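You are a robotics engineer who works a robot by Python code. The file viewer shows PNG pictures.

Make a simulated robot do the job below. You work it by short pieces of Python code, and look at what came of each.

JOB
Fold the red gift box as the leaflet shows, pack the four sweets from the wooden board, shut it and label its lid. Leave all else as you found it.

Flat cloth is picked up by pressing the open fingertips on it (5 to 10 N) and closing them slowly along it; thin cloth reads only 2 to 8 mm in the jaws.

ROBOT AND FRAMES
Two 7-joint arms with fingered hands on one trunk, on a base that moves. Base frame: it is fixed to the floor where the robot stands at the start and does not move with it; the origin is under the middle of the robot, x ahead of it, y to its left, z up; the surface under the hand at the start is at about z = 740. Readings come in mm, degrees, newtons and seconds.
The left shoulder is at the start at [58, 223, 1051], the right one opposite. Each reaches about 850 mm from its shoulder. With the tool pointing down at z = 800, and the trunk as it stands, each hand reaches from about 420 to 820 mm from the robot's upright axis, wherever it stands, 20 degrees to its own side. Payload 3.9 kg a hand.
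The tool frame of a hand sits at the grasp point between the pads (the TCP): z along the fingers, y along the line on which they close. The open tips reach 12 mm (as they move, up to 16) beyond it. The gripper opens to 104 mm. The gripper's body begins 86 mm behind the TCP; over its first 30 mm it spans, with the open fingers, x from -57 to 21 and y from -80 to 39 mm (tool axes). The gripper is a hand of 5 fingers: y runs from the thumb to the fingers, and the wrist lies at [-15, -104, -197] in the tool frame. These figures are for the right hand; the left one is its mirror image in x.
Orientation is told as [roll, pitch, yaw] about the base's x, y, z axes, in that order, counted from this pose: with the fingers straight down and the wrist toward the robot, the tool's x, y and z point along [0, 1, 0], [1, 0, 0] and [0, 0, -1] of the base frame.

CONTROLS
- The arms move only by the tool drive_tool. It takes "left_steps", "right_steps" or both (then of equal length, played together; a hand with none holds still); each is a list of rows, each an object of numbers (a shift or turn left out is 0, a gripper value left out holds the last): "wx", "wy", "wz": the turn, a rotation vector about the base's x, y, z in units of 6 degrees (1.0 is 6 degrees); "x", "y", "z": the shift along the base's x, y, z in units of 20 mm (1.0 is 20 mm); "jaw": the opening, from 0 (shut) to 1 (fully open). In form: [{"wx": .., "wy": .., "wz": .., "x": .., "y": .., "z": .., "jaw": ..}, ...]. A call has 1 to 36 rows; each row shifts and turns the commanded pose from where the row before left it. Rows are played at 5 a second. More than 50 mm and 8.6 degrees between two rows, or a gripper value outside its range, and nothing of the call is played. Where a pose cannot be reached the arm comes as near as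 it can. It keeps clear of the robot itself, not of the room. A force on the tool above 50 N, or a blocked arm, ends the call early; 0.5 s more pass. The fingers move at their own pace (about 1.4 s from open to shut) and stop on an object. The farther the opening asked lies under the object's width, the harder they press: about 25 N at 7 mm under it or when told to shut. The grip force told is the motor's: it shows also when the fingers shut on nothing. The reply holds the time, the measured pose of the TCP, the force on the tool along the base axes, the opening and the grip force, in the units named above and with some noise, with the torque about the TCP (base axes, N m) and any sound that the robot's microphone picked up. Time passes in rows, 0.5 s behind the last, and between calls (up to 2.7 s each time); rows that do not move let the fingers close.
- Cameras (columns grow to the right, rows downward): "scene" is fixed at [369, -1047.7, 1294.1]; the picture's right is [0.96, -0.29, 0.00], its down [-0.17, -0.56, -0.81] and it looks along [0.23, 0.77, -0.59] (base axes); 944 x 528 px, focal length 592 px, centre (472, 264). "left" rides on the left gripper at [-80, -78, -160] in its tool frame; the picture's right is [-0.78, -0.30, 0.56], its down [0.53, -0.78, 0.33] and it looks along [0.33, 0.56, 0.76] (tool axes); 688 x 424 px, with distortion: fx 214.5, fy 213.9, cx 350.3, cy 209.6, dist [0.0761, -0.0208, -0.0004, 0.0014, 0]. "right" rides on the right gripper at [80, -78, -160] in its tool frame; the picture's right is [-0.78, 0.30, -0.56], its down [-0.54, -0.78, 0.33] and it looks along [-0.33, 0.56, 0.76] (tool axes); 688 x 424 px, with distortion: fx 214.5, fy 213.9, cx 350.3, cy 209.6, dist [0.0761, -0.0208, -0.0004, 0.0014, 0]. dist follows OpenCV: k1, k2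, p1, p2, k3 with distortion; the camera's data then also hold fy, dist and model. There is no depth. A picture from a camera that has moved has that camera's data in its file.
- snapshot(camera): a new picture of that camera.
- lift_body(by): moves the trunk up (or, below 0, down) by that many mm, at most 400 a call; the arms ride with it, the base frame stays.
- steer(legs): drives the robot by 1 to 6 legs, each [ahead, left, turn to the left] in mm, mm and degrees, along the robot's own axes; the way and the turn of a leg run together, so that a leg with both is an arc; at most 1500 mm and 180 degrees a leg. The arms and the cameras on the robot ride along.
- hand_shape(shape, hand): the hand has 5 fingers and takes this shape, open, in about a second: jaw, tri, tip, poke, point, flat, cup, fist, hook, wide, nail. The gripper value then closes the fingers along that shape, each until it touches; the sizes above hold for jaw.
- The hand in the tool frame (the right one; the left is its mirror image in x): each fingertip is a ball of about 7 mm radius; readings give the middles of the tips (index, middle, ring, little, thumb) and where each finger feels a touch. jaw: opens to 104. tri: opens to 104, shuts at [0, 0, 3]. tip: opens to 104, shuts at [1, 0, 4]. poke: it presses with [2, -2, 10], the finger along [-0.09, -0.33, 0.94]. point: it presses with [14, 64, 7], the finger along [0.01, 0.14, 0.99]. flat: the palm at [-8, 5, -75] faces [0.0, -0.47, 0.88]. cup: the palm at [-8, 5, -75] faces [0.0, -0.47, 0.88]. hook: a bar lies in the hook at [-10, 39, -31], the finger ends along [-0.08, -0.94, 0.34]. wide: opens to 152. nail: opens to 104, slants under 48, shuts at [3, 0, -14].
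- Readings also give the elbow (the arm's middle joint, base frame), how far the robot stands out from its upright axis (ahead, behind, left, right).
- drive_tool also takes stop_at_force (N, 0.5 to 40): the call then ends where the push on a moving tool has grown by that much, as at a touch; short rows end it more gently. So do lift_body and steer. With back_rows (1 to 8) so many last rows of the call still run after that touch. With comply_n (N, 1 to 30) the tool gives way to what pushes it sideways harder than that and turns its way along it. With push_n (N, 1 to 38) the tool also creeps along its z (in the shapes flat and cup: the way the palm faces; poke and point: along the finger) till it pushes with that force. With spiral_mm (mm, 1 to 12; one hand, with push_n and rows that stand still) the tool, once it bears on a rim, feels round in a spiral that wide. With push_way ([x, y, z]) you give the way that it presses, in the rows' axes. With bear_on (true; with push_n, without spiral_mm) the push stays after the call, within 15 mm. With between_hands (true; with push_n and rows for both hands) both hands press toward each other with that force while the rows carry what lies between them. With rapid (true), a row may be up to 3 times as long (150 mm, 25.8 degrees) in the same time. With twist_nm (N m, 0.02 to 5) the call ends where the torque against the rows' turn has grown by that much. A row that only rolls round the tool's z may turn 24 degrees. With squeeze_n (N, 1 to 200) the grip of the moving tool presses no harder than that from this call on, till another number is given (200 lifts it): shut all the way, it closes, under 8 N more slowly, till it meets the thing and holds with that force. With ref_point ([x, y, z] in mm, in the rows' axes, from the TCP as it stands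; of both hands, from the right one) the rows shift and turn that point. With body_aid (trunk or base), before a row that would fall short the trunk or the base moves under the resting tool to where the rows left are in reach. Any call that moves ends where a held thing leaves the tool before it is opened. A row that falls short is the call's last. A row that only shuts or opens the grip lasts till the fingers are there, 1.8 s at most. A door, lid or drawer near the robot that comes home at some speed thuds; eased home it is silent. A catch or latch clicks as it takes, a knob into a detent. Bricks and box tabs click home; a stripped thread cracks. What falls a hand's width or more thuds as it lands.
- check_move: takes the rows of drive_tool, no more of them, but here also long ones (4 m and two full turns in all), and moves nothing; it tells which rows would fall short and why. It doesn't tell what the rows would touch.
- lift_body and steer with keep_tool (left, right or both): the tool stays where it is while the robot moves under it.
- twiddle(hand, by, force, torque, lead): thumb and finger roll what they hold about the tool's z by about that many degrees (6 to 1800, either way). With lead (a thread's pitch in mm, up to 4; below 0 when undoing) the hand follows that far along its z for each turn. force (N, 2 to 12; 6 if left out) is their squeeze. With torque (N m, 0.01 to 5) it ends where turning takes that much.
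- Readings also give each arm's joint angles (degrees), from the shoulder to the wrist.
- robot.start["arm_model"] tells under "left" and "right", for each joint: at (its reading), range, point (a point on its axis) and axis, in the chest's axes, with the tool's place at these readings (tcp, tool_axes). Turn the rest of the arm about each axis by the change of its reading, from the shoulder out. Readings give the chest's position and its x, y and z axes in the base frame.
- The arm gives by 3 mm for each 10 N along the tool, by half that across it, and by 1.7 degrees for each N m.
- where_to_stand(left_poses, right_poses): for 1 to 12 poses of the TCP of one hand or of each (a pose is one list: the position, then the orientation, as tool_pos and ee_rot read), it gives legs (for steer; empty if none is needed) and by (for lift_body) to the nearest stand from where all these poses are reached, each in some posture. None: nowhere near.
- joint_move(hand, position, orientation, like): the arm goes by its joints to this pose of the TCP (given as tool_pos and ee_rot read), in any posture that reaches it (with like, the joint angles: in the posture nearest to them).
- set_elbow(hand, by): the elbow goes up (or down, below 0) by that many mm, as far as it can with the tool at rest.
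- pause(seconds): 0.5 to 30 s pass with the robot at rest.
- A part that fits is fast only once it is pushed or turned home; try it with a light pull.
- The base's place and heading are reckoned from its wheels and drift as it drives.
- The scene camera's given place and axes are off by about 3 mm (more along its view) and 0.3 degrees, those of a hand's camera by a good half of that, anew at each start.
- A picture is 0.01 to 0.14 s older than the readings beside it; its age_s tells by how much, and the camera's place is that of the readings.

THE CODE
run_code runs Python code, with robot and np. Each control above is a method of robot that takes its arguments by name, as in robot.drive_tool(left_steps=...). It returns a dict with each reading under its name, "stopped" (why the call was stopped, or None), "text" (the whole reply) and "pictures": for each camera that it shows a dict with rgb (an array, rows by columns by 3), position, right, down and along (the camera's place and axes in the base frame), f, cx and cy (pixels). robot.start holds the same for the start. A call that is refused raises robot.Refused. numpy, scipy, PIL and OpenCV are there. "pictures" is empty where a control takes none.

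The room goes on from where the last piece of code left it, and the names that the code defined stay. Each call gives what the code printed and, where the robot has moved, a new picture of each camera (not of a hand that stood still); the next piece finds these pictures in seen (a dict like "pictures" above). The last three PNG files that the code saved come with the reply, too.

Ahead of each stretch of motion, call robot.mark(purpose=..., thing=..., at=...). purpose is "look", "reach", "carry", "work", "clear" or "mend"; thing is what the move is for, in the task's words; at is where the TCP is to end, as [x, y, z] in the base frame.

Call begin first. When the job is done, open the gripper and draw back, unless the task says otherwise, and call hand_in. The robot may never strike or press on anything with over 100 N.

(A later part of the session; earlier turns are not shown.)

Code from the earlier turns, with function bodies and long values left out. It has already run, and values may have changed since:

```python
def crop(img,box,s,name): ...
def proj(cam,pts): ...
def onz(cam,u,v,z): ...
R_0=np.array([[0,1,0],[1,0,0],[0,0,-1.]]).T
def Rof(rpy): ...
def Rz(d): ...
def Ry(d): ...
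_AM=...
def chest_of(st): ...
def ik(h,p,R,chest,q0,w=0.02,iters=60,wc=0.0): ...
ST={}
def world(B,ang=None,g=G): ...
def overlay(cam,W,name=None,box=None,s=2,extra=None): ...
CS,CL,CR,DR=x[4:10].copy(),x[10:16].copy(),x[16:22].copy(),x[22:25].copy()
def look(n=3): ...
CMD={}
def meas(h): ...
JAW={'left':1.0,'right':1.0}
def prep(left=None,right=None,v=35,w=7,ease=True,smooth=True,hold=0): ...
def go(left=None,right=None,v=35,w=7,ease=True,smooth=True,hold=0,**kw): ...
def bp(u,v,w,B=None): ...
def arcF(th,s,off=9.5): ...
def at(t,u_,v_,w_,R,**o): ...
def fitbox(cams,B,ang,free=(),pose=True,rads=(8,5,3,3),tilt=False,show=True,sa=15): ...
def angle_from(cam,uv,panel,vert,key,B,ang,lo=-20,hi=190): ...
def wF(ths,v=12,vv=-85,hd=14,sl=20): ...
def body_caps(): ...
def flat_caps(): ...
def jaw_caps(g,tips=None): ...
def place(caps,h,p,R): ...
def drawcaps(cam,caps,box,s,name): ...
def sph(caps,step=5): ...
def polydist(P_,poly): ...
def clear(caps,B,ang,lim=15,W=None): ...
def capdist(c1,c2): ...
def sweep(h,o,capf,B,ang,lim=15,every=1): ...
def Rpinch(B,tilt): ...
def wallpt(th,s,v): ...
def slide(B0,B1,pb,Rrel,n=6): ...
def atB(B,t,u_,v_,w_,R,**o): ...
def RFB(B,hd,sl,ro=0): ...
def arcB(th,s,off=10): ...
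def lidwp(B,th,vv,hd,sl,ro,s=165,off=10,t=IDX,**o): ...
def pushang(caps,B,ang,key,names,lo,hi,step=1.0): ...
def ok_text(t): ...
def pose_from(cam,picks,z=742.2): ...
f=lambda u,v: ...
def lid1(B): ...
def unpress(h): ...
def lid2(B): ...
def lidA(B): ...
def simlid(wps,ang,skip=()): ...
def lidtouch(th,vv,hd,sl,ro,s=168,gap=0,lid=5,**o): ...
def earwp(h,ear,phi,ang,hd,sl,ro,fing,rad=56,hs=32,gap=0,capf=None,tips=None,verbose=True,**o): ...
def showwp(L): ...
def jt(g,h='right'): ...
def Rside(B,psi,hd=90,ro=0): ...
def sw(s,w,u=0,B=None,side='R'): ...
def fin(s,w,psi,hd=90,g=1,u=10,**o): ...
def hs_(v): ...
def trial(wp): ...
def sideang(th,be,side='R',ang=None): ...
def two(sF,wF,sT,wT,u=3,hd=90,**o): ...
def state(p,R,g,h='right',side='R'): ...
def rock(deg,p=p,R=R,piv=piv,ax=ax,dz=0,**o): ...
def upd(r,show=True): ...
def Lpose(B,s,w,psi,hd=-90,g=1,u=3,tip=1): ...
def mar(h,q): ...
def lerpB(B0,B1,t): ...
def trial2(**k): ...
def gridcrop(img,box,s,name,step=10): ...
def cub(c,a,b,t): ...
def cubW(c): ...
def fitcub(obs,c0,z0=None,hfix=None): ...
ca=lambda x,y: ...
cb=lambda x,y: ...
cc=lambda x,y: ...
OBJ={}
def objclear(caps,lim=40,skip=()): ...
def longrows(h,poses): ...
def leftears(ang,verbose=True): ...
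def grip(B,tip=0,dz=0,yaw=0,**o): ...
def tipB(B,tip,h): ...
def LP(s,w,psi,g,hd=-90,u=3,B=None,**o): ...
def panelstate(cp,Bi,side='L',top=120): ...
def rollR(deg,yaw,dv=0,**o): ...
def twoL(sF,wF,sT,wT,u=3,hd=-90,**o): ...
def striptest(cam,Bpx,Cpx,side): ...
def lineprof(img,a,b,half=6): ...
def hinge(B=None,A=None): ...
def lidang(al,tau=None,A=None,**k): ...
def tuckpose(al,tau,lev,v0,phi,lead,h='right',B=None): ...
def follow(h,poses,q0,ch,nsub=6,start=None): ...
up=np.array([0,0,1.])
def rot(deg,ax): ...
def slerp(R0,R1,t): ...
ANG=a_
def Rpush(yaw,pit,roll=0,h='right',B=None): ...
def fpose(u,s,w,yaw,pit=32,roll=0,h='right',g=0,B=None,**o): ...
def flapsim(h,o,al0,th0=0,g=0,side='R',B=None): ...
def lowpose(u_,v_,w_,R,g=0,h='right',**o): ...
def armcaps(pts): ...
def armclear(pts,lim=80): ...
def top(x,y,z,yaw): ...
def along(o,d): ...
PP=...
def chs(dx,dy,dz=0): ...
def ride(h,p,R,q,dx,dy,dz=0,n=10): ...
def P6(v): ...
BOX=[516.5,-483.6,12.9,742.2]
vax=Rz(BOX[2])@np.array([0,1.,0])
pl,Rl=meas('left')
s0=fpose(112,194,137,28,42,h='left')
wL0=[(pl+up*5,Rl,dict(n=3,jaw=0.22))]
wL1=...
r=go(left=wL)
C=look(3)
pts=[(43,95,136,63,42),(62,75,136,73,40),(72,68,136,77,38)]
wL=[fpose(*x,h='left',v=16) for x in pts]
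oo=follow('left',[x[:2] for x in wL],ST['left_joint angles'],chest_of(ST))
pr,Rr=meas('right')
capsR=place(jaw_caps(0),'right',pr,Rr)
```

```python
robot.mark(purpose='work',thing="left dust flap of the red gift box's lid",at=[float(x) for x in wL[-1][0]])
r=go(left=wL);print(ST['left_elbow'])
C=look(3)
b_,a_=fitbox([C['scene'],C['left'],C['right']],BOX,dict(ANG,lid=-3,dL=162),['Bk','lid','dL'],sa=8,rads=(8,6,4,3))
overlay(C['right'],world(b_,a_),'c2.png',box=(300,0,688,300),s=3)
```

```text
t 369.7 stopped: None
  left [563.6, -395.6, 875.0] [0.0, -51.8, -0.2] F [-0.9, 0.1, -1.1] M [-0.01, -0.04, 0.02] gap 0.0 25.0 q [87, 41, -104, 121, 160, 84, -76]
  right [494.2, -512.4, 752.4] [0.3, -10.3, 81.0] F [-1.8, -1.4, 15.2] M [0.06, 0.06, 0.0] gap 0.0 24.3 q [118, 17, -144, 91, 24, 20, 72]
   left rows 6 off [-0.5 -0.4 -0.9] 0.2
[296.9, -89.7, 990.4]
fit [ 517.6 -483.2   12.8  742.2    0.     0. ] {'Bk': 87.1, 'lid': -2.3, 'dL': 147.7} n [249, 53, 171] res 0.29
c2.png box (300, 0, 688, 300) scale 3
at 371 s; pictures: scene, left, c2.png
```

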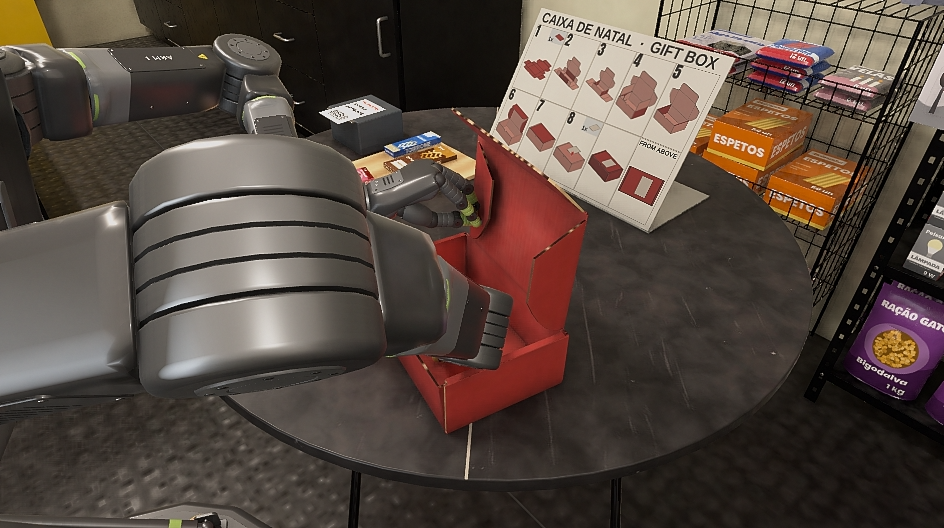

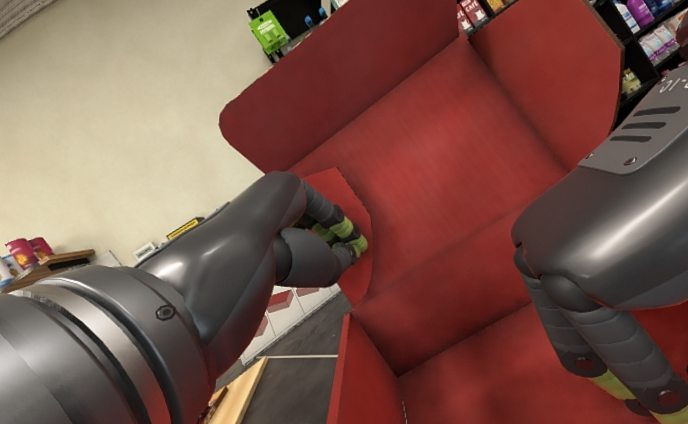

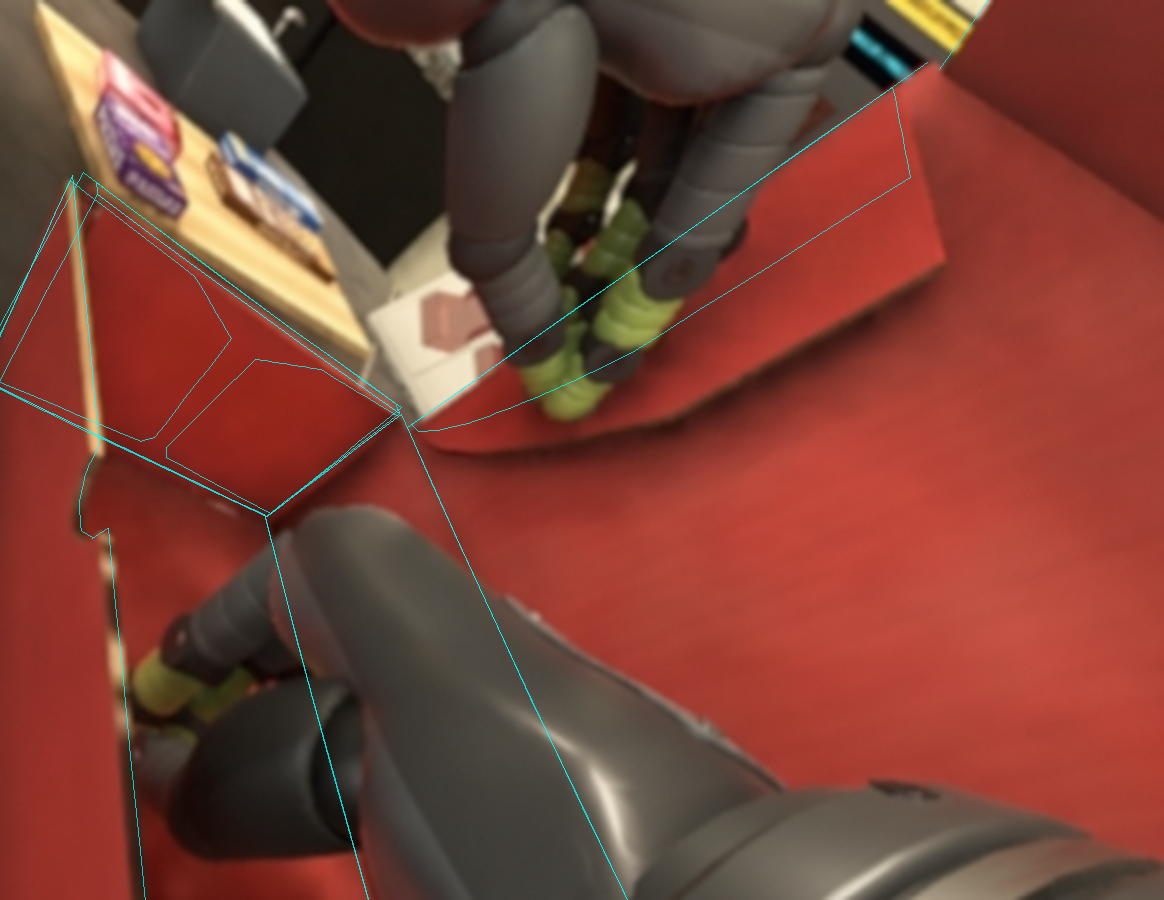

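```python
tgt=np.array([300+945/3,262/3])
for th in(155,160,165,170,175):
    W=world(b_,dict(a_,dL=th));print(th,(proj(C['right'],W['dL'][7])-tgt).round(1))
```

```text
155 [ -6.7 -17.4]
160 [ -4.  -10.5]
165 [-2. -4.]
170 [-0.4  2. ]
175 [0.5 7.5]
at 371 s; pictures: none, as the robot has not moved
```

```python
ANG.update(dL=92,Bk=86,lid=0.8);BOX=[517.3,-483.5,12.8,742.2]
pr0=np.array([520.2,-600.3,754.2]);Rr0=Rof([1.9,13,101.4])
cam0=dict(C['right']);cam0.update(position=pr0+Rr0@np.array([80,-78,-160.]),right=Rr0@np.array([-.78,.30,-.56]),down=Rr0@np.array([-.54,-.78,.33]),along=Rr0@np.array([-.33,.56,.76]))
for px in[(0,300),(100,355),(200,392),(320,400),(352,395),(300,360),(290,130),(0,100),(130,240)]:
    print(px,[onz(cam0,px[0]/2,px[1]/2,z)[:2].round().tolist() for z in(100,250)])
for px in[(355,490),(355,527),(615,490),(615,527),(100,512),(200,503),(315,510)]:
    print('scene',px,[onz(C['scene'],*px,z)[:2].round().tolist() for z in(0,250,500,700)])
im=C['scene']['rgb'].astype(float);im=(np.clip(im/120,0,1)**0.6*255).astype(np.uint8);crop(im,(0,330,944,528),2,'c1.png')
im=robot.start['pictures']['scene']['rgb'].astype(float);im=(np.clip(im/120,0,1)**0.6*255).astype(np.uint8);crop(im,(0,0,944,528),1.6,'c2.png')
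im=robot.start['pictures']['left']['rgb'].astype(float);im=(np.clip(im/160,0,1)**0.7*255).astype(np.uint8);crop(im,(0,0,688,424),2,'c3.png')
```

```text
(0, 300) [[-108.0, -792.0], [-6.0, -767.0]]
(100, 355) [[1.0, -776.0], [83.0, -754.0]]
(200, 392) [[97.0, -746.0], [162.0, -730.0]]
(320, 400) [[189.0, -669.0], [237.0, -666.0]]
(352, 395) [[209.0, -638.0], [254.0, -641.0]]
(300, 360) [[131.0, -642.0], [189.0, -644.0]]
(290, 130) [[-139.0, -391.0], [-31.0, -439.0]]
(0, 100) [[-319.0, -624.0], [-179.0, -629.0]]
(130, 240) [[-99.0, -651.0], [1.0, -652.0]]
scene (355, 490) [[342.0, -157.0], [349.0, -327.0], [355.0, -497.0], [359.0, -633.0]]
scene (355, 527) [[330.0, -252.0], [339.0, -404.0], [347.0, -555.0], [354.0, -677.0]]
scene (615, 490) [[947.0, -335.0], [836.0, -470.0], [725.0, -606.0], [636.0, -714.0]]
scene (615, 527) [[903.0, -420.0], [800.0, -539.0], [698.0, -658.0], [616.0, -754.0]]
scene (100, 512) [[-237.0, -47.0], [-119.0, -239.0], [-1.0, -430.0], [94.0, -583.0]]
scene (200, 503) [[-15.0, -89.0], [61.0, -272.0], [136.0, -455.0], [196.0, -602.0]]
scene (315, 510) [[246.0, -183.0], [270.0, -348.0], [295.0, -513.0], [315.0, -645.0]]
at 371 s; pictures: c1.png, c2.png, c3.png
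```

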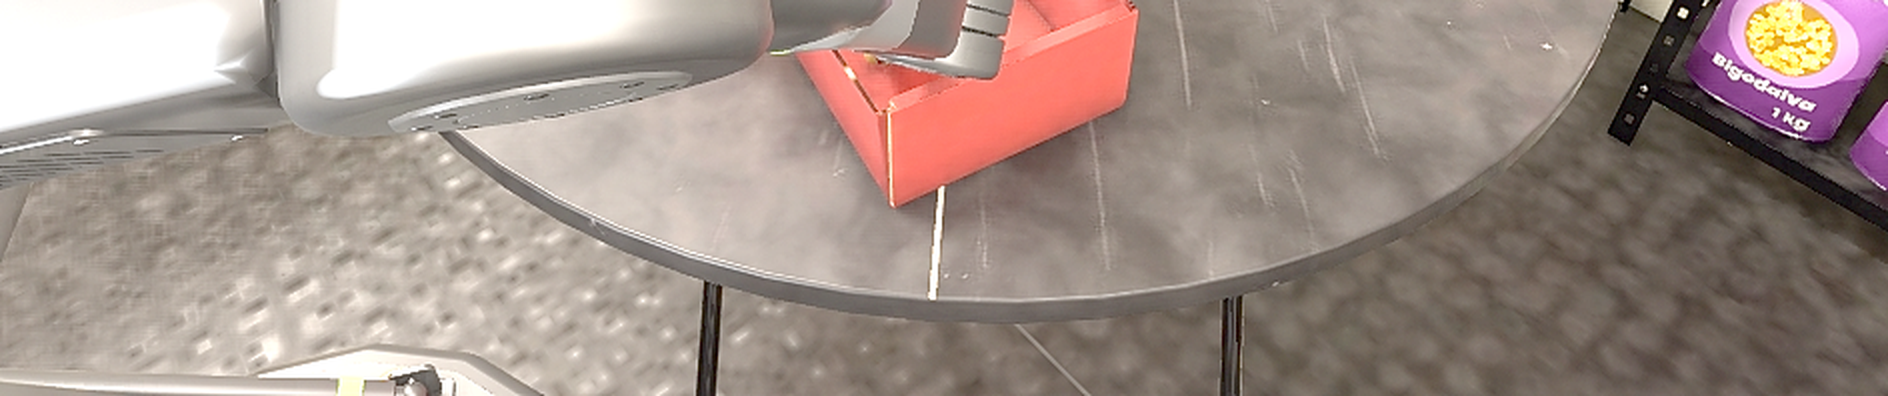

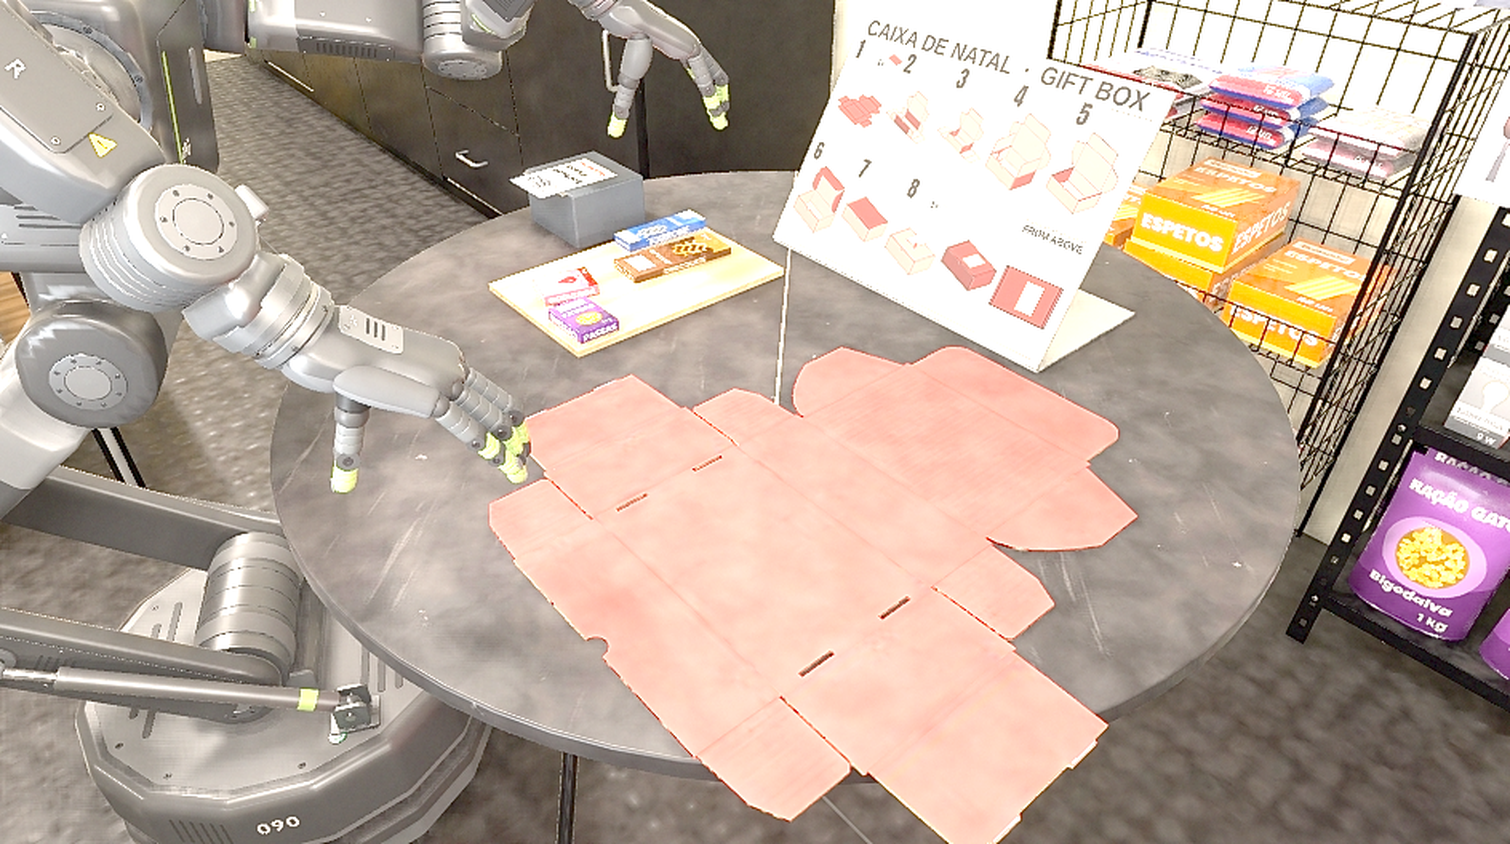

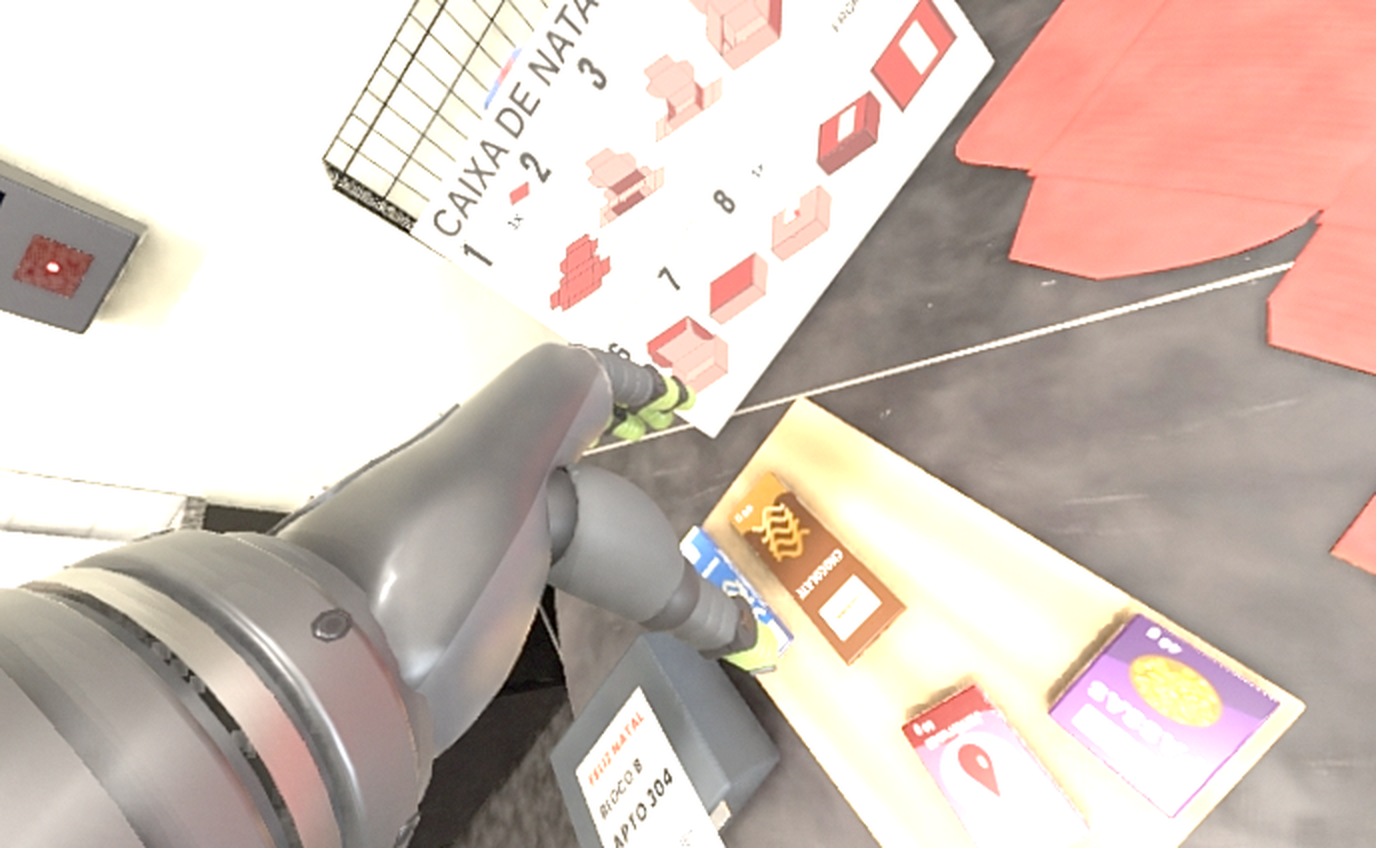

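```python
BASE0=np.array([-17.1,-513.4,0.]);ch0=chest_of(ST)
def chst(dx,dy,th,dz=0): return (BASE0+Rz(th)@(ch0[0]-BASE0)+np.array([dx,dy,dz]),Rz(th)@ch0[1])
hd=BOX[2]
LP_={'choc':P6(PP['choc']),'torr':P6(PP['torr']),'pas':P6(PP['pas']),'goi':P6(PP['goi']),'box':(bp(8,0,12),Rz(hd)@R_0),'boxhi':(bp(-20,0,125),Rz(hd)@R_0),
 'stop':fpose(92,30,40,15,50,h='left')[:2],'lab':(np.array([432,162,813.]),Rz(24.9)@Ry(-80)@R_0),'labpl':(bp(-45,-20,100),Rz(hd)@Ry(-70)@R_0)}
RP_={'c0':(bp(85,-10,280),Rz(hd)@Ry(-18)@R_0),'c1':(bp(-50,-10,140),Rz(hd)@Ry(-37)@R_0),'c2':(bp(-60,-10,85),Rz(hd)@Ry(-10)@R_0)}
def bestik(h,p,R,ch,seeds):
    best=None;rg=_AM[h]['rg']
    for s in seeds:
        q,ep,er,pts=ik(h,p,R,ch,s,iters=40)
        if ep+er>2: continue
        mg=np.minimum(q-rg[:,0],rg[:,1]-q);sc=min(mg[[0,1,2,4,5,6]].min(),(q[3]-20)*0.7)
        if pts[3][2]>860 and (best is None or sc>best[0]): best=(sc,q,pts)
    return best
SD=[[85,40,-80,70,100,-70,-60],[90,10,-90,80,45,-85,95],[70,50,-70,100,20,-50,60],[100,30,-110,90,0,-60,100],[70,40,-70,80,100,-30,-30]]
for dy,th,dz in[(150,-10,0),(180,-10,0),(180,-15,0),(210,-15,0),(210,-20,0),(240,-20,0),(180,-20,0),(150,-15,-60),(180,-15,-60)]:
    ch=chst(0,dy,th,dz);out={}
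    for k,(p,R) in LP_.items(): b=bestik('left',p,R,ch,SD);out[k]=None if b is None else round(b[0])
    for k,(p,R) in RP_.items(): b=bestik('right',p,R,ch,SD);out[k]=None if b is None else round(b[0])
    print(dy,th,dz,out)
```

```text
150 -10 0 {'choc': 29, 'torr': 2, 'pas': 36, 'goi': 51, 'box': 23, 'boxhi': 14, 'stop': 47, 'lab': 6, 'labpl': None, 'c0': 48, 'c1': 50, 'c2': 50}
180 -10 0 {'choc': 33, 'torr': 13, 'pas': 32, 'goi': 55, 'box': 24, 'boxhi': 14, 'stop': 46, 'lab': 5, 'labpl': None, 'c0': 50, 'c1': 56, 'c2': 53}
180 -15 0 {'choc': 36, 'torr': 17, 'pas': 32, 'goi': 47, 'box': 21, 'boxhi': 12, 'stop': 50, 'lab': None, 'labpl': None, 'c0': 45, 'c1': 58, 'c2': 53}
210 -15 0 {'choc': 39, 'torr': 23, 'pas': 27, 'goi': 52, 'box': 22, 'boxhi': 12, 'stop': 48, 'lab': None, 'labpl': None, 'c0': 47, 'c1': 63, 'c2': 53}
210 -20 0 {'choc': 39, 'torr': 26, 'pas': 27, 'goi': 43, 'box': 20, 'boxhi': 10, 'stop': 52, 'lab': None, 'labpl': None, 'c0': 41, 'c1': 65, 'c2': 53}
240 -20 0 {'choc': 42, 'torr': 30, 'pas': 23, 'goi': 49, 'box': 21, 'boxhi': 11, 'stop': 50, 'lab': None, 'labpl': None, 'c0': 43, 'c1': 70, 'c2': 56}
180 -20 0 {'choc': 36, 'torr': 20, 'pas': 32, 'goi': 38, 'box': 19, 'boxhi': 10, 'stop': 53, 'lab': None, 'labpl': None, 'c0': 38, 'c1': 60, 'c2': 53}
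150 -15 -60 {'choc': 34, 'torr': 12, 'pas': 30, 'goi': 39, 'box': 18, 'boxhi': 10, 'stop': 54, 'lab': 12, 'labpl': None, 'c0': 40, 'c1': 53, 'c2': 48}
180 -15 -60 {'choc': 38, 'torr': 19, 'pas': 26, 'goi': 43, 'box': 18, 'boxhi': 10, 'stop': 53, 'lab': 11, 'labpl': None, 'c0': 43, 'c1': 53, 'c2': 51}
at 371 s; pictures: none, as the robot has not moved
```

```python
uax=Rz(BOX[2])@np.array([1.,0,0]);vax=Rz(BOX[2])@np.array([0,1.,0])
pr,Rr=meas('right')
Lend=(np.array([462,-91,885.]),Rz(-57)@R_0)
wL=[fpose(34,70,138,72,38,h='left',v=22),fpose(-12,72,142,60,38,h='left'),fpose(-30,150,146,35,40,h='left'),(np.array([470,-200,888.]),Rz(-55)@Ry(-35)@R_0,dict(jaw=0.3)),(Lend[0],Lend[1],dict(jaw=0.62))]
Rend=(np.array([420,-830,885.]),Rz(40)@Ry(-8)@R_0)
pc,Rc=CMD['right']
wR=[(pc,Rc,dict(n=3.5)),(pr+up*50,Rr,dict(v=28)),(pr+up*110-uax*12,slerp(Rr,Rend[1],0.05)),(bp(-70,-130,140),slerp(Rr,Rend[1],0.4)),(Rend[0],Rend[1],dict(jaw=0.0)),(Rend[0],Rend[1],dict(n=3))]
o=prep(left=wL,right=wR)
sweep('left',o,jaw_caps,BOX,ANG,12,2);sweep('right',o,jaw_caps,BOX,ANG,12,2)
print([capdist(place(jaw_caps(0),'left',o['left'][1][i],o['left'][2][i].as_matrix()),place(jaw_caps(0),'right',o['right'][1][i],o['right'][2][i].as_matrix()))[0] for i in range(0,len(o['left'][1]),2)])
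print(trial2(left=wL,right=wR))
oo=follow('left',[x[:2] for x in wL],ST['left_joint angles'],chest_of(ST),nsub=10)
for q,wv,pts_ in oo: print('  ',q.round().astype(int).tolist(),round(wv,1),pts_[3].round(),armclear(pts_))
oo=follow('right',[x[:2] for x in wR[1:]],ST['right_joint angles'],chest_of(ST),nsub=10)
for q,wv,pts_ in oo: print('  ',q.round().astype(int).tolist(),round(wv,1),pts_[3].round(),armclear(pts_))
```

```text
0 [65, 76, 133] {'lid': (1, 'R'), 'dL': (-11, 'Rp')}
2 [39, 77, 134] {'dL': (-11, 'Rp')}
4 [1, 81, 137] {'dL': (-3, 'R')}
6 [-19, 102, 140] {'dL': (7, 'R')}
8 [-25, 137, 142] {}
10 [-22, 179, 143] {}
12 [-4, 230, 144] {}
14 [14, 281, 145] {}
16 [21, 318, 144] {}
18 [27, 352, 143] {}
20 [31, 385, 142] {}
21 [33, 395, 142] {}
0 [-30, -23, 5] {'floor': (-9, 'T'), 'eFR': (12, 'heel'), 'oR': (10, 'heel'), 'sR': (5, 'heel'), 'iR': (5, 'heel'), 'table': (-6, 'T')}
2 [-30, -23, 5] {'floor': (-9, 'T'), 'eFR': (12, 'heel'), 'oR': (10, 'heel'), 'sR': (5, 'heel'), 'iR': (5, 'heel'), 'table': (-6, 'T')}
4 [-30, -23, 10] {'floor': (-4, 'T'), 'sR': (9, 'heel'), 'iR': (9, 'heel'), 'table': (-1, 'T')}
6 [-30, -23, 58] {}
8 [-42, -32, 115] {}
10 [-60, -91, 133] {}
12 [-83, -154, 140] {}
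14 [-116, -214, 141] {}
16 [-148, -274, 142] {}
18 [-170, -314, 142] {}
20 [-172, -316, 142] {}
21 [-172, -316, 142] {}
[88, 90, 80, 80, 110, 215, 335, 451, 549, 623, 653]
21 rows: every row is in reach
   [61, 44, -76, 128, 152, 75, -96] 0.1 [240. -72. 899.] {}
   [59, 53, -77, 136, 152, 62, -93] 0.1 [206. -34. 918.] {}
   [62, 81, -76, 130, 107, 14, -35] 0.1 [ 100.   36. 1013.] {}
   [88, 87, -89, 104, -20, 37, 97] 0.1 [  78.   41. 1044.] {}
   [98, 80, -82, 90, -62, 71, 129] 0.0 [ 118.   34. 1051.] {}
   [118, 25, -131, 93, -18, 22, 111] 0.0 [ 331. -858. 1134.] {}
   [122, 30, -124, 99, -36, 25, 132] 0.0 [ 312. -883. 1155.] {}
   [131, 48, -130, 110, -51, 25, 149] 0.1 [ 242. -965. 1164.] {}
   [118, 90, -106, 120, -79, 48, 166] 0.2 [   57. -1059.  1054.] {}
   [104, 90, -92, 120, -79, 48, 166] 0.1 [   57. -1059.  1054.] {}
at 373 s; pictures: scene
```

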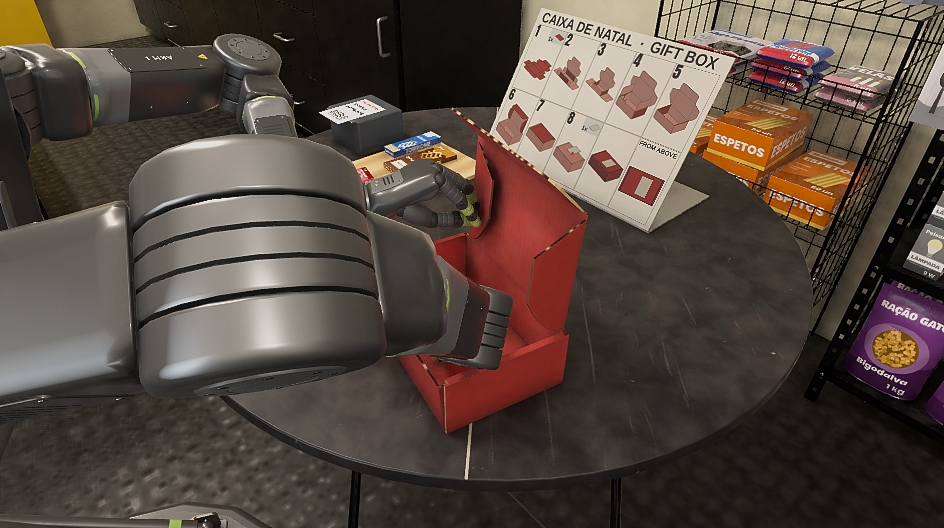

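```python
def brief(r): return ' | '.join(l[:200] for l in r['text'].split('\n') if 'fingertips' not in l)
def mk(pit):
    return [fpose(34,70,138,72,38+(pit-38)*0.3,h='left',v=22),fpose(-12,72,142,60,38+(pit-38)*0.7,h='left'),fpose(-30,150,146,35,pit,h='left'),(np.array([470,-200,888.]),Rz(-55)@Ry(-(90-pit)*0.6)@R_0,dict(jaw=0.3)),(Lend[0],Lend[1],dict(jaw=0.62))]
for pit in(36,42,48,56,64):
    w_=mk(pit);ps=[x[:2] for x in w_]+[(np.array([440,-200,870.]),Rz(-15)@R_0),(np.array([440,-330,870.]),Rz(26)@R_0)]
    print(pit,brief(robot.check_move(left_steps=longrows('left',ps))))
    oo=follow('left',ps,ST['left_joint angles'],chest_of(ST),nsub=10)
    print('    ',[q.round().astype(int).tolist()[4:]+[round(wv),int(pts_[3][2])] for q,wv,pts_ in oo])
```

```text
36 every row is in reach
     [[151, 75, -95, 0, 898], [149, 62, -92, 0, 914], [94, 18, -25, 0, 1005], [-26, 38, 104, 0, 1043], [-63, 72, 129, 0, 1048], [-68, 43, 169, 48, 1094], [67, -82, 116, 116, 1174]]
42 every row is in reach
     [[154, 75, -97, 0, 899], [157, 63, -95, 0, 924], [116, 12, -42, 0, 1019], [-32, 38, 110, 0, 1050], [-61, 70, 128, 0, 1058], [-68, 43, 169, 48, 1094], [67, -82, 116, 116, 1174]]
48 every row is in reach
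     [[157, 75, -98, 0, 900], [161, 72, -71, 3, 1055], [142, 11, -63, 1, 1049], [139, -41, -61, 0, 1045], [117, -72, -50, 0, 1047], [72, -62, 33, 0, 1045], [58, -102, 105, 0, 1064]]
56 left hand would fall short: row 2, 3, 4, 5, 6, 7 (row 2: joint 5 at its end (1 is at the shoulder); short by 39.0 mm and 12.0 degrees; another posture of the arm reaches the last pose; with body_aid t
     [[161, 75, -104, 0, 888], [161, 71, -51, 23, 1141], [161, 11, -73, 9, 1096], [132, -43, -53, 6, 1051], [118, -71, -51, 0, 1051], [72, -61, 33, 0, 1048], [58, -101, 106, 0, 1070]]
64 left hand would fall short: row 2, 3, 4, 5, 6, 7 (row 2: joint 5 at its end (1 is at the shoulder); short by 44.0 mm and 16.0 degrees; another posture of the arm reaches the last pose; with body_aid t
     [[161, 68, -132, 2, 784], [161, 64, -52, 30, 1140], [161, 6, -70, 20, 1106], [125, -47, -46, 22, 1054], [118, -71, -51, 0, 1052], [72, -61, 33, 0, 1048], [58, -101, 106, 0, 1071]]
at 380 s; pictures: scene
```

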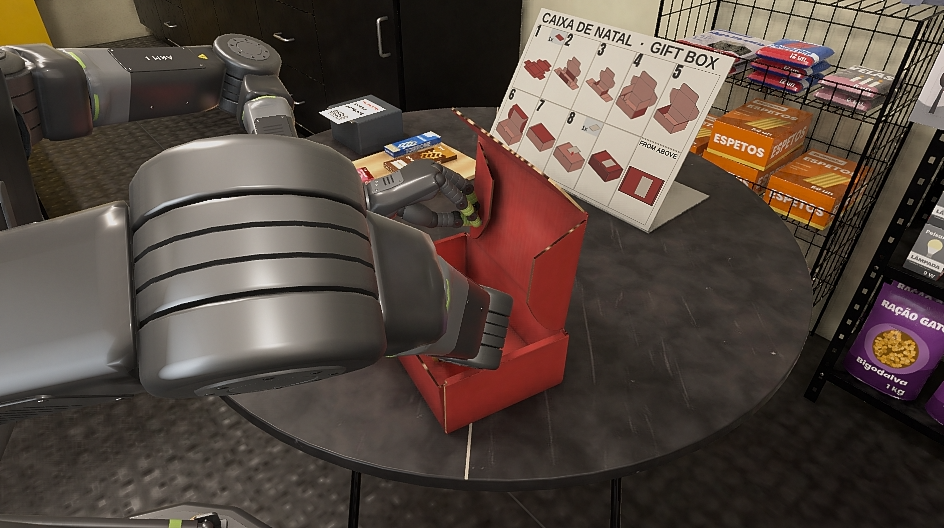

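```python
wL=[fpose(34,70,138,72,39,h='left',v=22),fpose(-12,72,142,60,42,h='left'),fpose(-30,150,146,35,51,h='left'),(np.array([470,-200,888.]),Rz(-55)@Ry(-22)@R_0,dict(jaw=0.3)),(Lend[0],Lend[1],dict(jaw=0.62))]
oo=follow('left',[x[:2] for x in wL],ST['left_joint angles'],chest_of(ST),nsub=10)
print([q.round().astype(int).tolist()[4:]+[round(wv),int(pts_[3][2])] for q,wv,pts_ in oo])
Rend=(np.array([420,-820,885.]),Rz(32)@Ry(-15)@R_0)
wR=[(pc,Rc,dict(n=3.5)),(pr+up*50,Rr,dict(v=28)),(pr+up*110-uax*12,slerp(Rr,Rend[1],0.05)),(bp(-70,-130,140),slerp(Rr,Rend[1],0.45)),(Rend[0],Rend[1],dict(jaw=0.0)),(Rend[0],Rend[1],dict(n=3))]
t_=trial2(left=wL,right=wR);print(t_)
if 'every row' in t_ and oo[-1][0][5]<0:
    robot.mark(purpose='reach',thing='chocolate on the wooden board',at=[float(x) for x in Lend[0]])
    r=go(left=wL,right=wR);print(ST['left_elbow'],ST['right_elbow'])
    C=look(4)
    b_,a_=fitbox([C['scene']],BOX,ANG,['F','Bk','lid','dL','dR','tuck'],sa=5,rads=(6,4,3));overlay(C['scene'],world(b_,a_),'c1.png')
```

```text
[[154, 75, -97, 0, 899], [160, 64, -96, 0, 928], [149, 11, -66, 0, 1072], [134, -42, -56, 1, 1050], [118, -71, -51, 0, 1051]]
21 rows: right hand would fall short: row 14, 15, 16, 17 (row 14: joint 3, 7 at its end (1 is at the shoulder); short by 20.0 mm and 3.0 degrees; another posture of the arm reaches the last pose; with body_aid the robot looks for a place f
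at 382 s; pictures: scene
```

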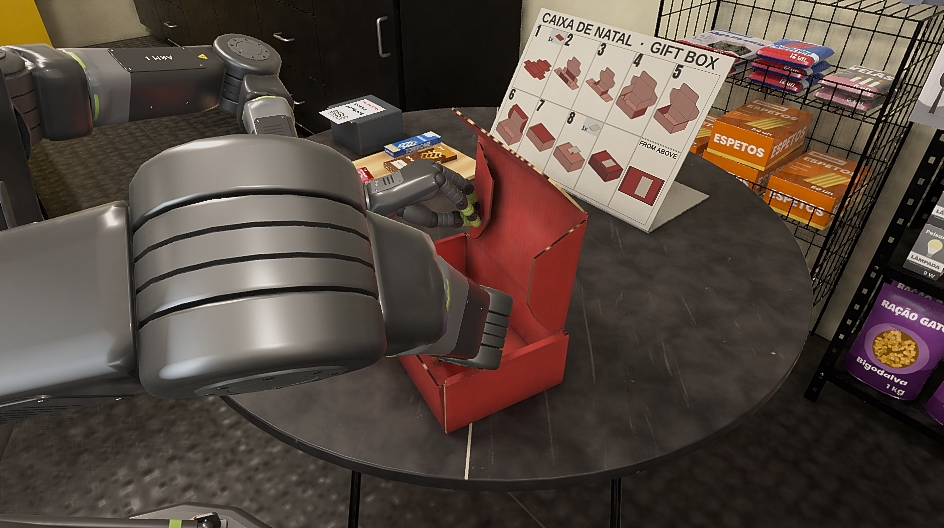

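```python
Rend=(np.array([420,-820,885.]),Rz(22)@Ry(-22)@R_0)
cands={}
for yw,pt in[(50,70),(60,60),(65,50),(45,55),(70,72)]:
    w_=[(pc,Rc,dict(n=3.5)),(pr+up*50,Rr,dict(v=28)),(pr+up*110-uax*14,slerp(Rr,Rpush(yw,pt),0.3)),(bp(-62,-75,135),Rpush(yw,pt)),(Rend[0],Rend[1],dict(jaw=0.0))]
    oo=follow('right',[x[:2] for x in w_[1:]],ST['right_joint angles'],chest_of(ST),nsub=10)
    cands[yw,pt]=w_
    print(yw,pt,[q.round().astype(int).tolist()[2:]+[round(wv),int(pts_[3][2])] for q,wv,pts_ in oo])
for k in[(60,60),(70,72)]: print(k,trial2(left=wL,right=cands[k]))
```

```text
50 70 [[-131, 93, -18, 22, 111, 0, 1134], [-131, 105, -30, 14, 132, 0, 1175], [-143, 121, -2, -10, 114, 0, 1202], [-108, 134, 63, -32, 26, 0, 1039]]
60 60 [[-131, 93, -18, 22, 111, 0, 1134], [-133, 108, -25, 7, 128, 0, 1178], [-123, 128, 6, -29, 93, 0, 1108], [-103, 134, 63, -31, 27, 0, 1044]]
65 50 [[-131, 93, -18, 22, 111, 0, 1134], [-133, 110, -23, 3, 124, 0, 1171], [-109, 132, -11, -39, 97, 0, 1040], [-98, 134, 62, -30, 28, 0, 1049]]
45 55 [[-131, 93, -18, 22, 111, 0, 1134], [-126, 105, -31, 14, 127, 0, 1148], [-119, 120, -23, -6, 111, 0, 1084], [-110, 134, 63, -32, 26, 0, 1037]]
70 72 [[-131, 93, -18, 22, 111, 0, 1134], [-138, 108, -21, 6, 131, 0, 1205], [-124, 128, 33, -41, 87, 0, 1155], [-102, 134, 63, -31, 27, 0, 1045]]
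(60, 60) 20 rows: every row is in reach
(70, 72) 21 rows: every row is in reach
at 384 s; pictures: scene
```

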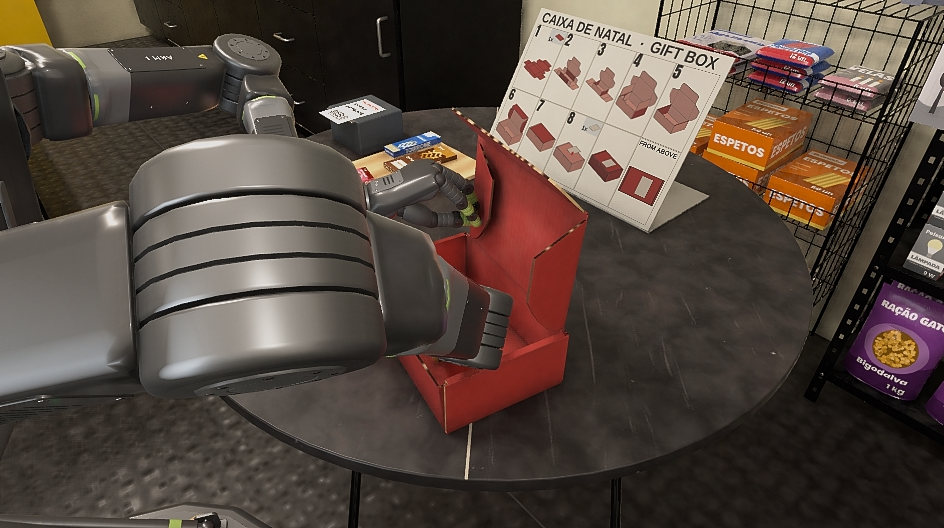

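```python
Rend=(np.array([440,-820,885.]),Rz(22)@Ry(-15)@R_0)
wR=[(pc,Rc,dict(n=3.5)),(pr+up*50,Rr,dict(v=28)),(pr+up*110-uax*14,slerp(Rr,Rpush(60,68),0.3)),(bp(-62,-75,135),Rpush(60,68)),(Rend[0],Rend[1],dict(jaw=0.0))]
o=prep(left=wL,right=wR)
sweep('right',o,jaw_caps,BOX,ANG,10,1)
dd=[capdist(place(jaw_caps(0),'left',o['left'][1][i],o['left'][2][i].as_matrix()),place(jaw_caps(0),'right',o['right'][1][i],o['right'][2][i].as_matrix()))[0] for i in range(0,len(o['left'][1]))];print(dd)
t_=trial2(left=wL,right=wR);print(t_)
if 'every row' in t_ and min(dd)>45:
    robot.mark(purpose='reach',thing='chocolate on the wooden board',at=[float(x) for x in Lend[0]])
    r=go(left=wL,right=wR);print(ST['left_elbow'],ST['right_elbow'])
    C=look(4)
    b_,a_=fitbox([C['scene']],BOX,ANG,['F','Bk','lid','dL','dR','tuck'],sa=5,rads=(6,4,3));overlay(C['scene'],world(b_,a_),'c1.png')
```

```text
0 [-30, -23, 5] {'floor': (-9, 'T'), 'sR': (5, 'heel'), 'iR': (5, 'heel'), 'table': (-6, 'T')}
1 [-30, -23, 5] {'floor': (-9, 'T'), 'sR': (5, 'heel'), 'iR': (5, 'heel'), 'table': (-6, 'T')}
2 [-30, -23, 5] {'floor': (-9, 'T'), 'sR': (5, 'heel'), 'iR': (5, 'heel'), 'table': (-6, 'T')}
3 [-30, -23, 5] {'floor': (-9, 'T'), 'sR': (5, 'heel'), 'iR': (5, 'heel'), 'table': (-6, 'T')}
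4 [-30, -23, 10] {'floor': (-4, 'T'), 'sR': (9, 'heel'), 'iR': (9, 'heel'), 'table': (-1, 'T')}
5 [-29, -23, 30] {}
6 [-30, -23, 57] {}
7 [-36, -23, 88] {}
8 [-43, -26, 114] {}
9 [-48, -36, 123] {}
10 [-52, -49, 127] {}
11 [-57, -62, 131] {}
12 [-63, -78, 134] {}
13 [-73, -105, 136] {}
14 [-85, -136, 137] {}
15 [-97, -168, 138] {}
16 [-109, -200, 139] {}
17 [-120, -232, 140] {}
18 [-132, -263, 141] {}
19 [-143, -292, 141] {}
20 [-150, -311, 142] {}
[88, 88, 90, 87, 80, 73, 74, 80, 99, 127, 158, 193, 235, 287, 344, 402, 459, 516, 573, 624, 659]
20 rows: every row is in reach
t 391.8 stopped: None
  left [463.0, -89.7, 882.0] [0.1, 0.1, -56.9] F [-0.8, 0.3, 0.7] M [-0.01, -0.01, -0.01] gap 62.9 0.1 q [130, 79, -121, 89, 125, -66, -55]
  right [439.0, -820.5, 883.9] [0.2, -14.3, 22.3] F [-1.0, 0.3, 0.6] M [0.01, -0.02, 0.0] gap 0.0 25.3 q [135, 91, -125, 129, 71, -42, 24]
   left rows 20 off [ 1.   1.3 -3. ] 0.2
   right rows 20 off [-1.  -0.5 -1.1] 0.8
[114.1, 30.4, 1079.1] [55.3, -1062.3, 1046.8]
fit [ 518.1 -483.3   12.7  742.2    0.     0. ] {'F': 84.2, 'Bk': 87.1, 'lid': -0.2, 'dL': 101.4, 'dR': 90.5, 'tuck': 48.2} n [330] res 0.18
c1.png box (331, 83, 610, 459) scale 2.926
at 392 s; pictures: scene, right, left, c1.png
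```

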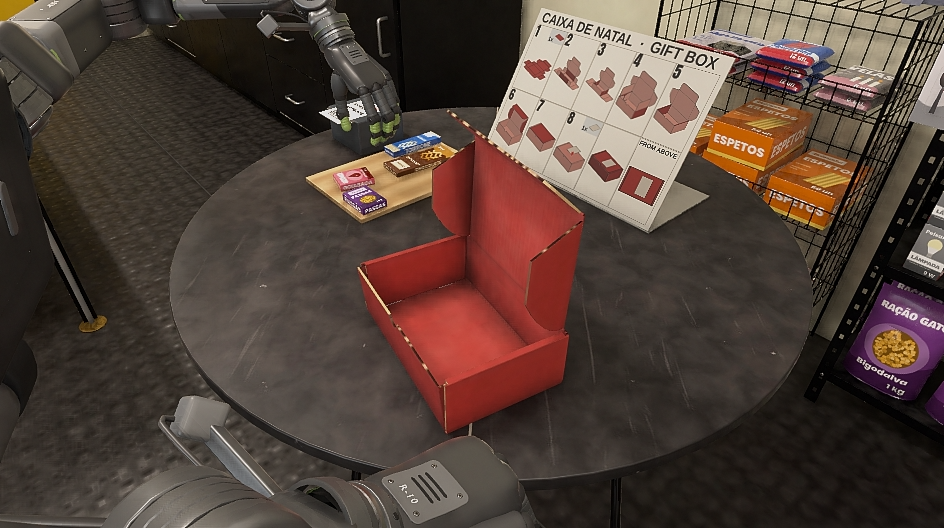

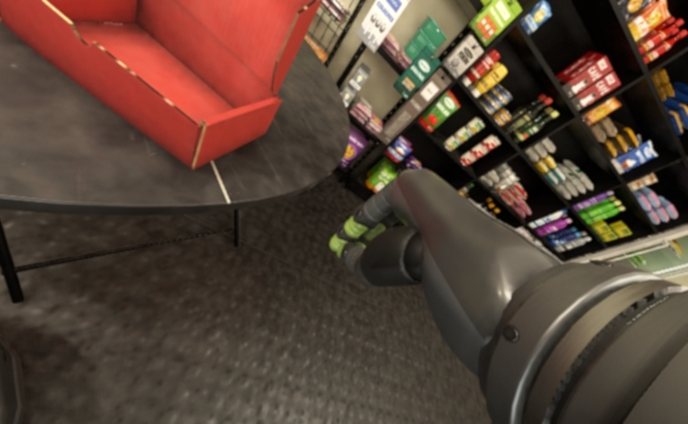

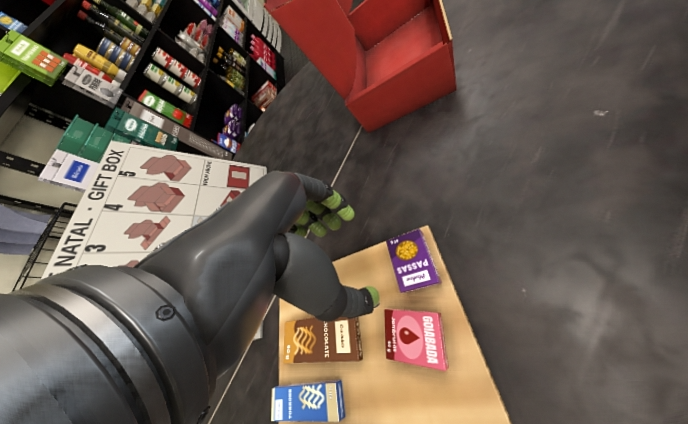

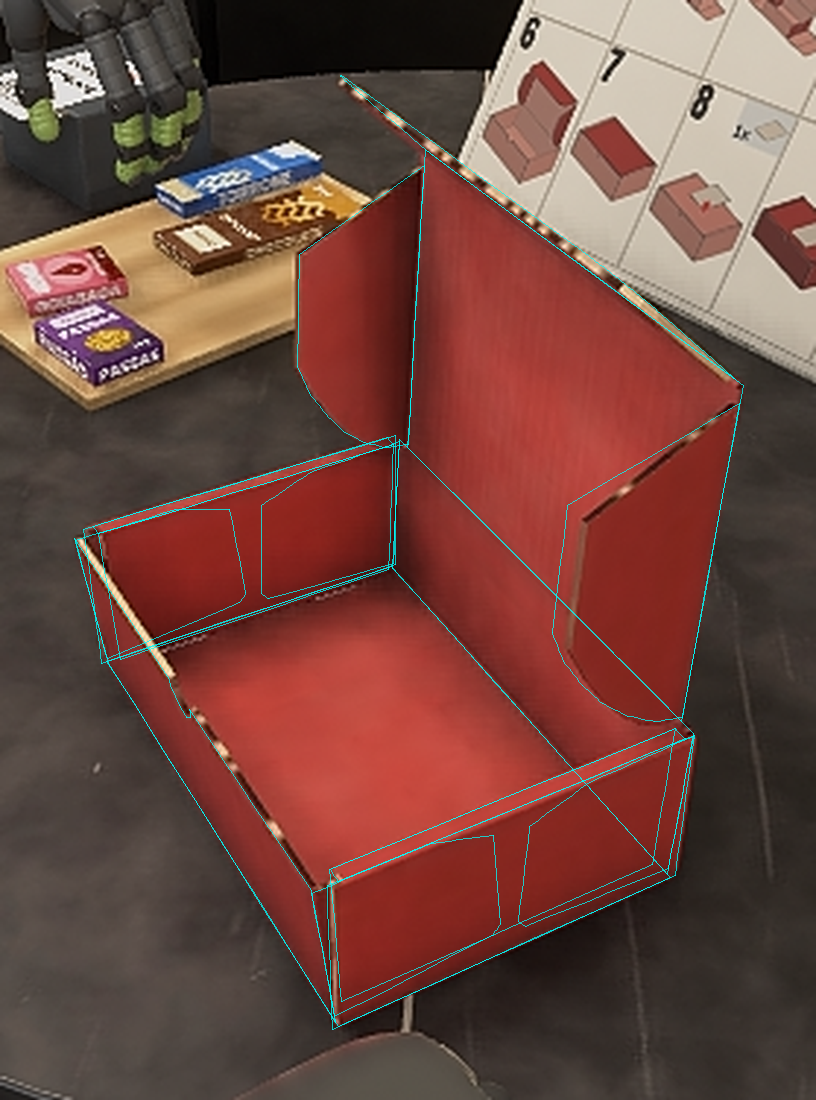

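```python
tg=np.array([331+585/2.926,83+520/2.926])-.5
for th in(72,76,80,84,88):
    W=world(b_,dict(a_,dR=th));print(th,(proj(C['scene'],W['dR'][7])-tg).round(1))
print(DR)
b2,a2=fitbox([C['scene'],C['right'],C['left']],b_,dict(a_,dR=79),['F','Bk','lid','dL','dR','tuck'],sa=5,rads=(4,3))
Wd={}
for k in('passas','goiabada','chocolate','torrone','board'): Wd.update({k+str(n):v for n,v in (cubW(OBJ[k]).items() if isinstance(cubW(OBJ[k]),dict) else enumerate(cubW(OBJ[k])))})
overlay(C['left'],Wd,'c2.png',box=(250,210,520,424),s=4.5)
CPRE=C
```

```text
72 [9.9 6.2]
76 [6.1 4. ]
80 [2.6 1.8]
84 [-0.7 -0.5]
88 [-3.7 -2.9]
[0.54144111 8.51404454 0.25945666]
fit [ 517.6 -483.    12.4  742.2    0.     0. ] {'F': 85.2, 'Bk': 85.2, 'lid': 2.2, 'dL': 99.0, 'dR': 78.8, 'tuck': 47.8} n [341, 182, 179] res 0.6
c2.png box (250, 210, 520, 424) scale 4.5
at 392 s; pictures: c2.png
```

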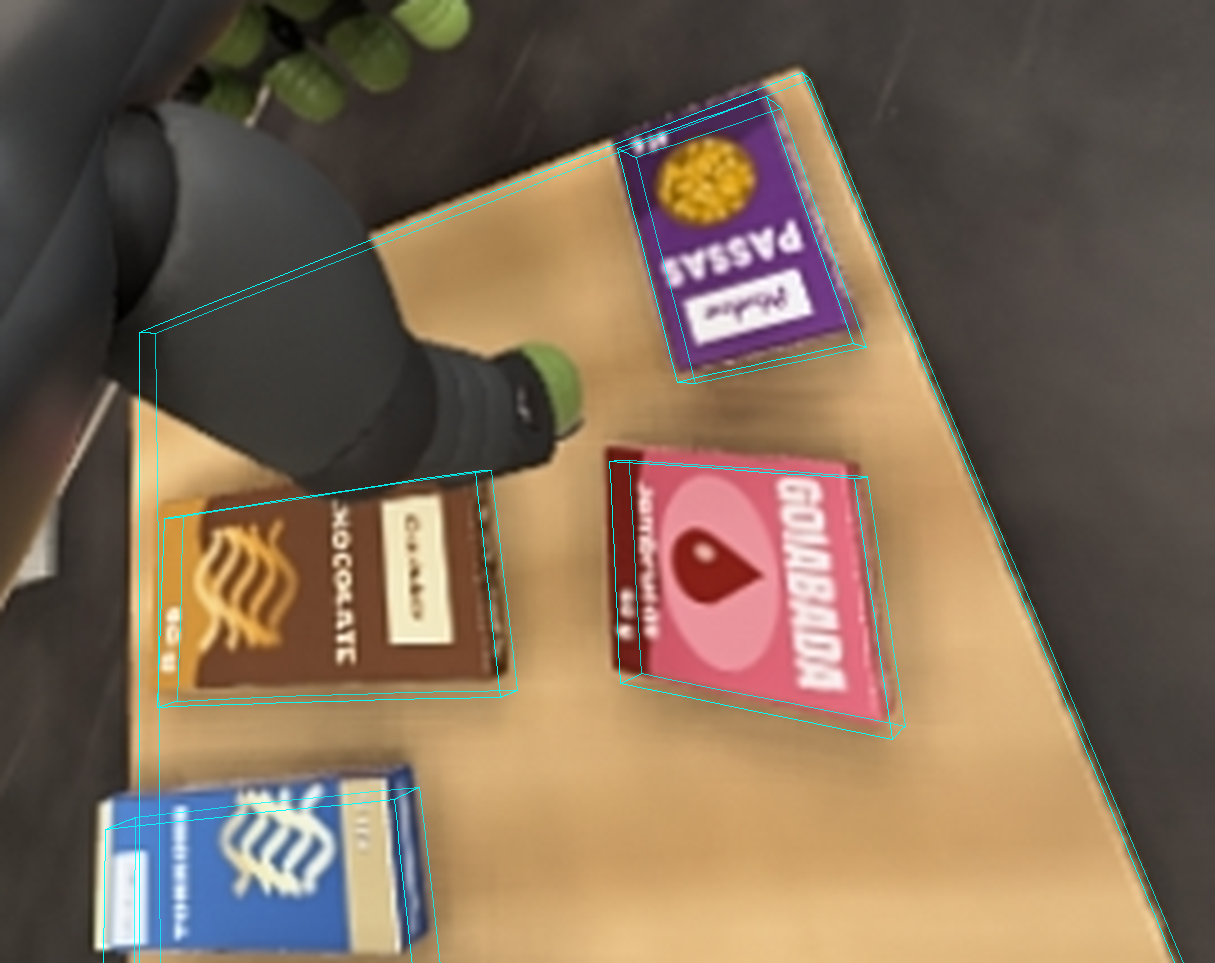

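```python
ANG.update(F=84.8,Bk=86,lid=1.2,dL=100,dR=82,tuck=48);BOX=[517.8,-483.3,12.6,742.2]
gridcrop(C['left']['rgb'],(262,300,372,424),10,'c1.png',10)
gridcrop(C['left']['rgb'],(375,220,460,380),8,'c2.png',10)
gridcrop(C['scene']['rgb'],(325,122,465,222),10,'c3.png',10)
```

```text
at 392 s; pictures: c1.png, c2.png, c3.png
```

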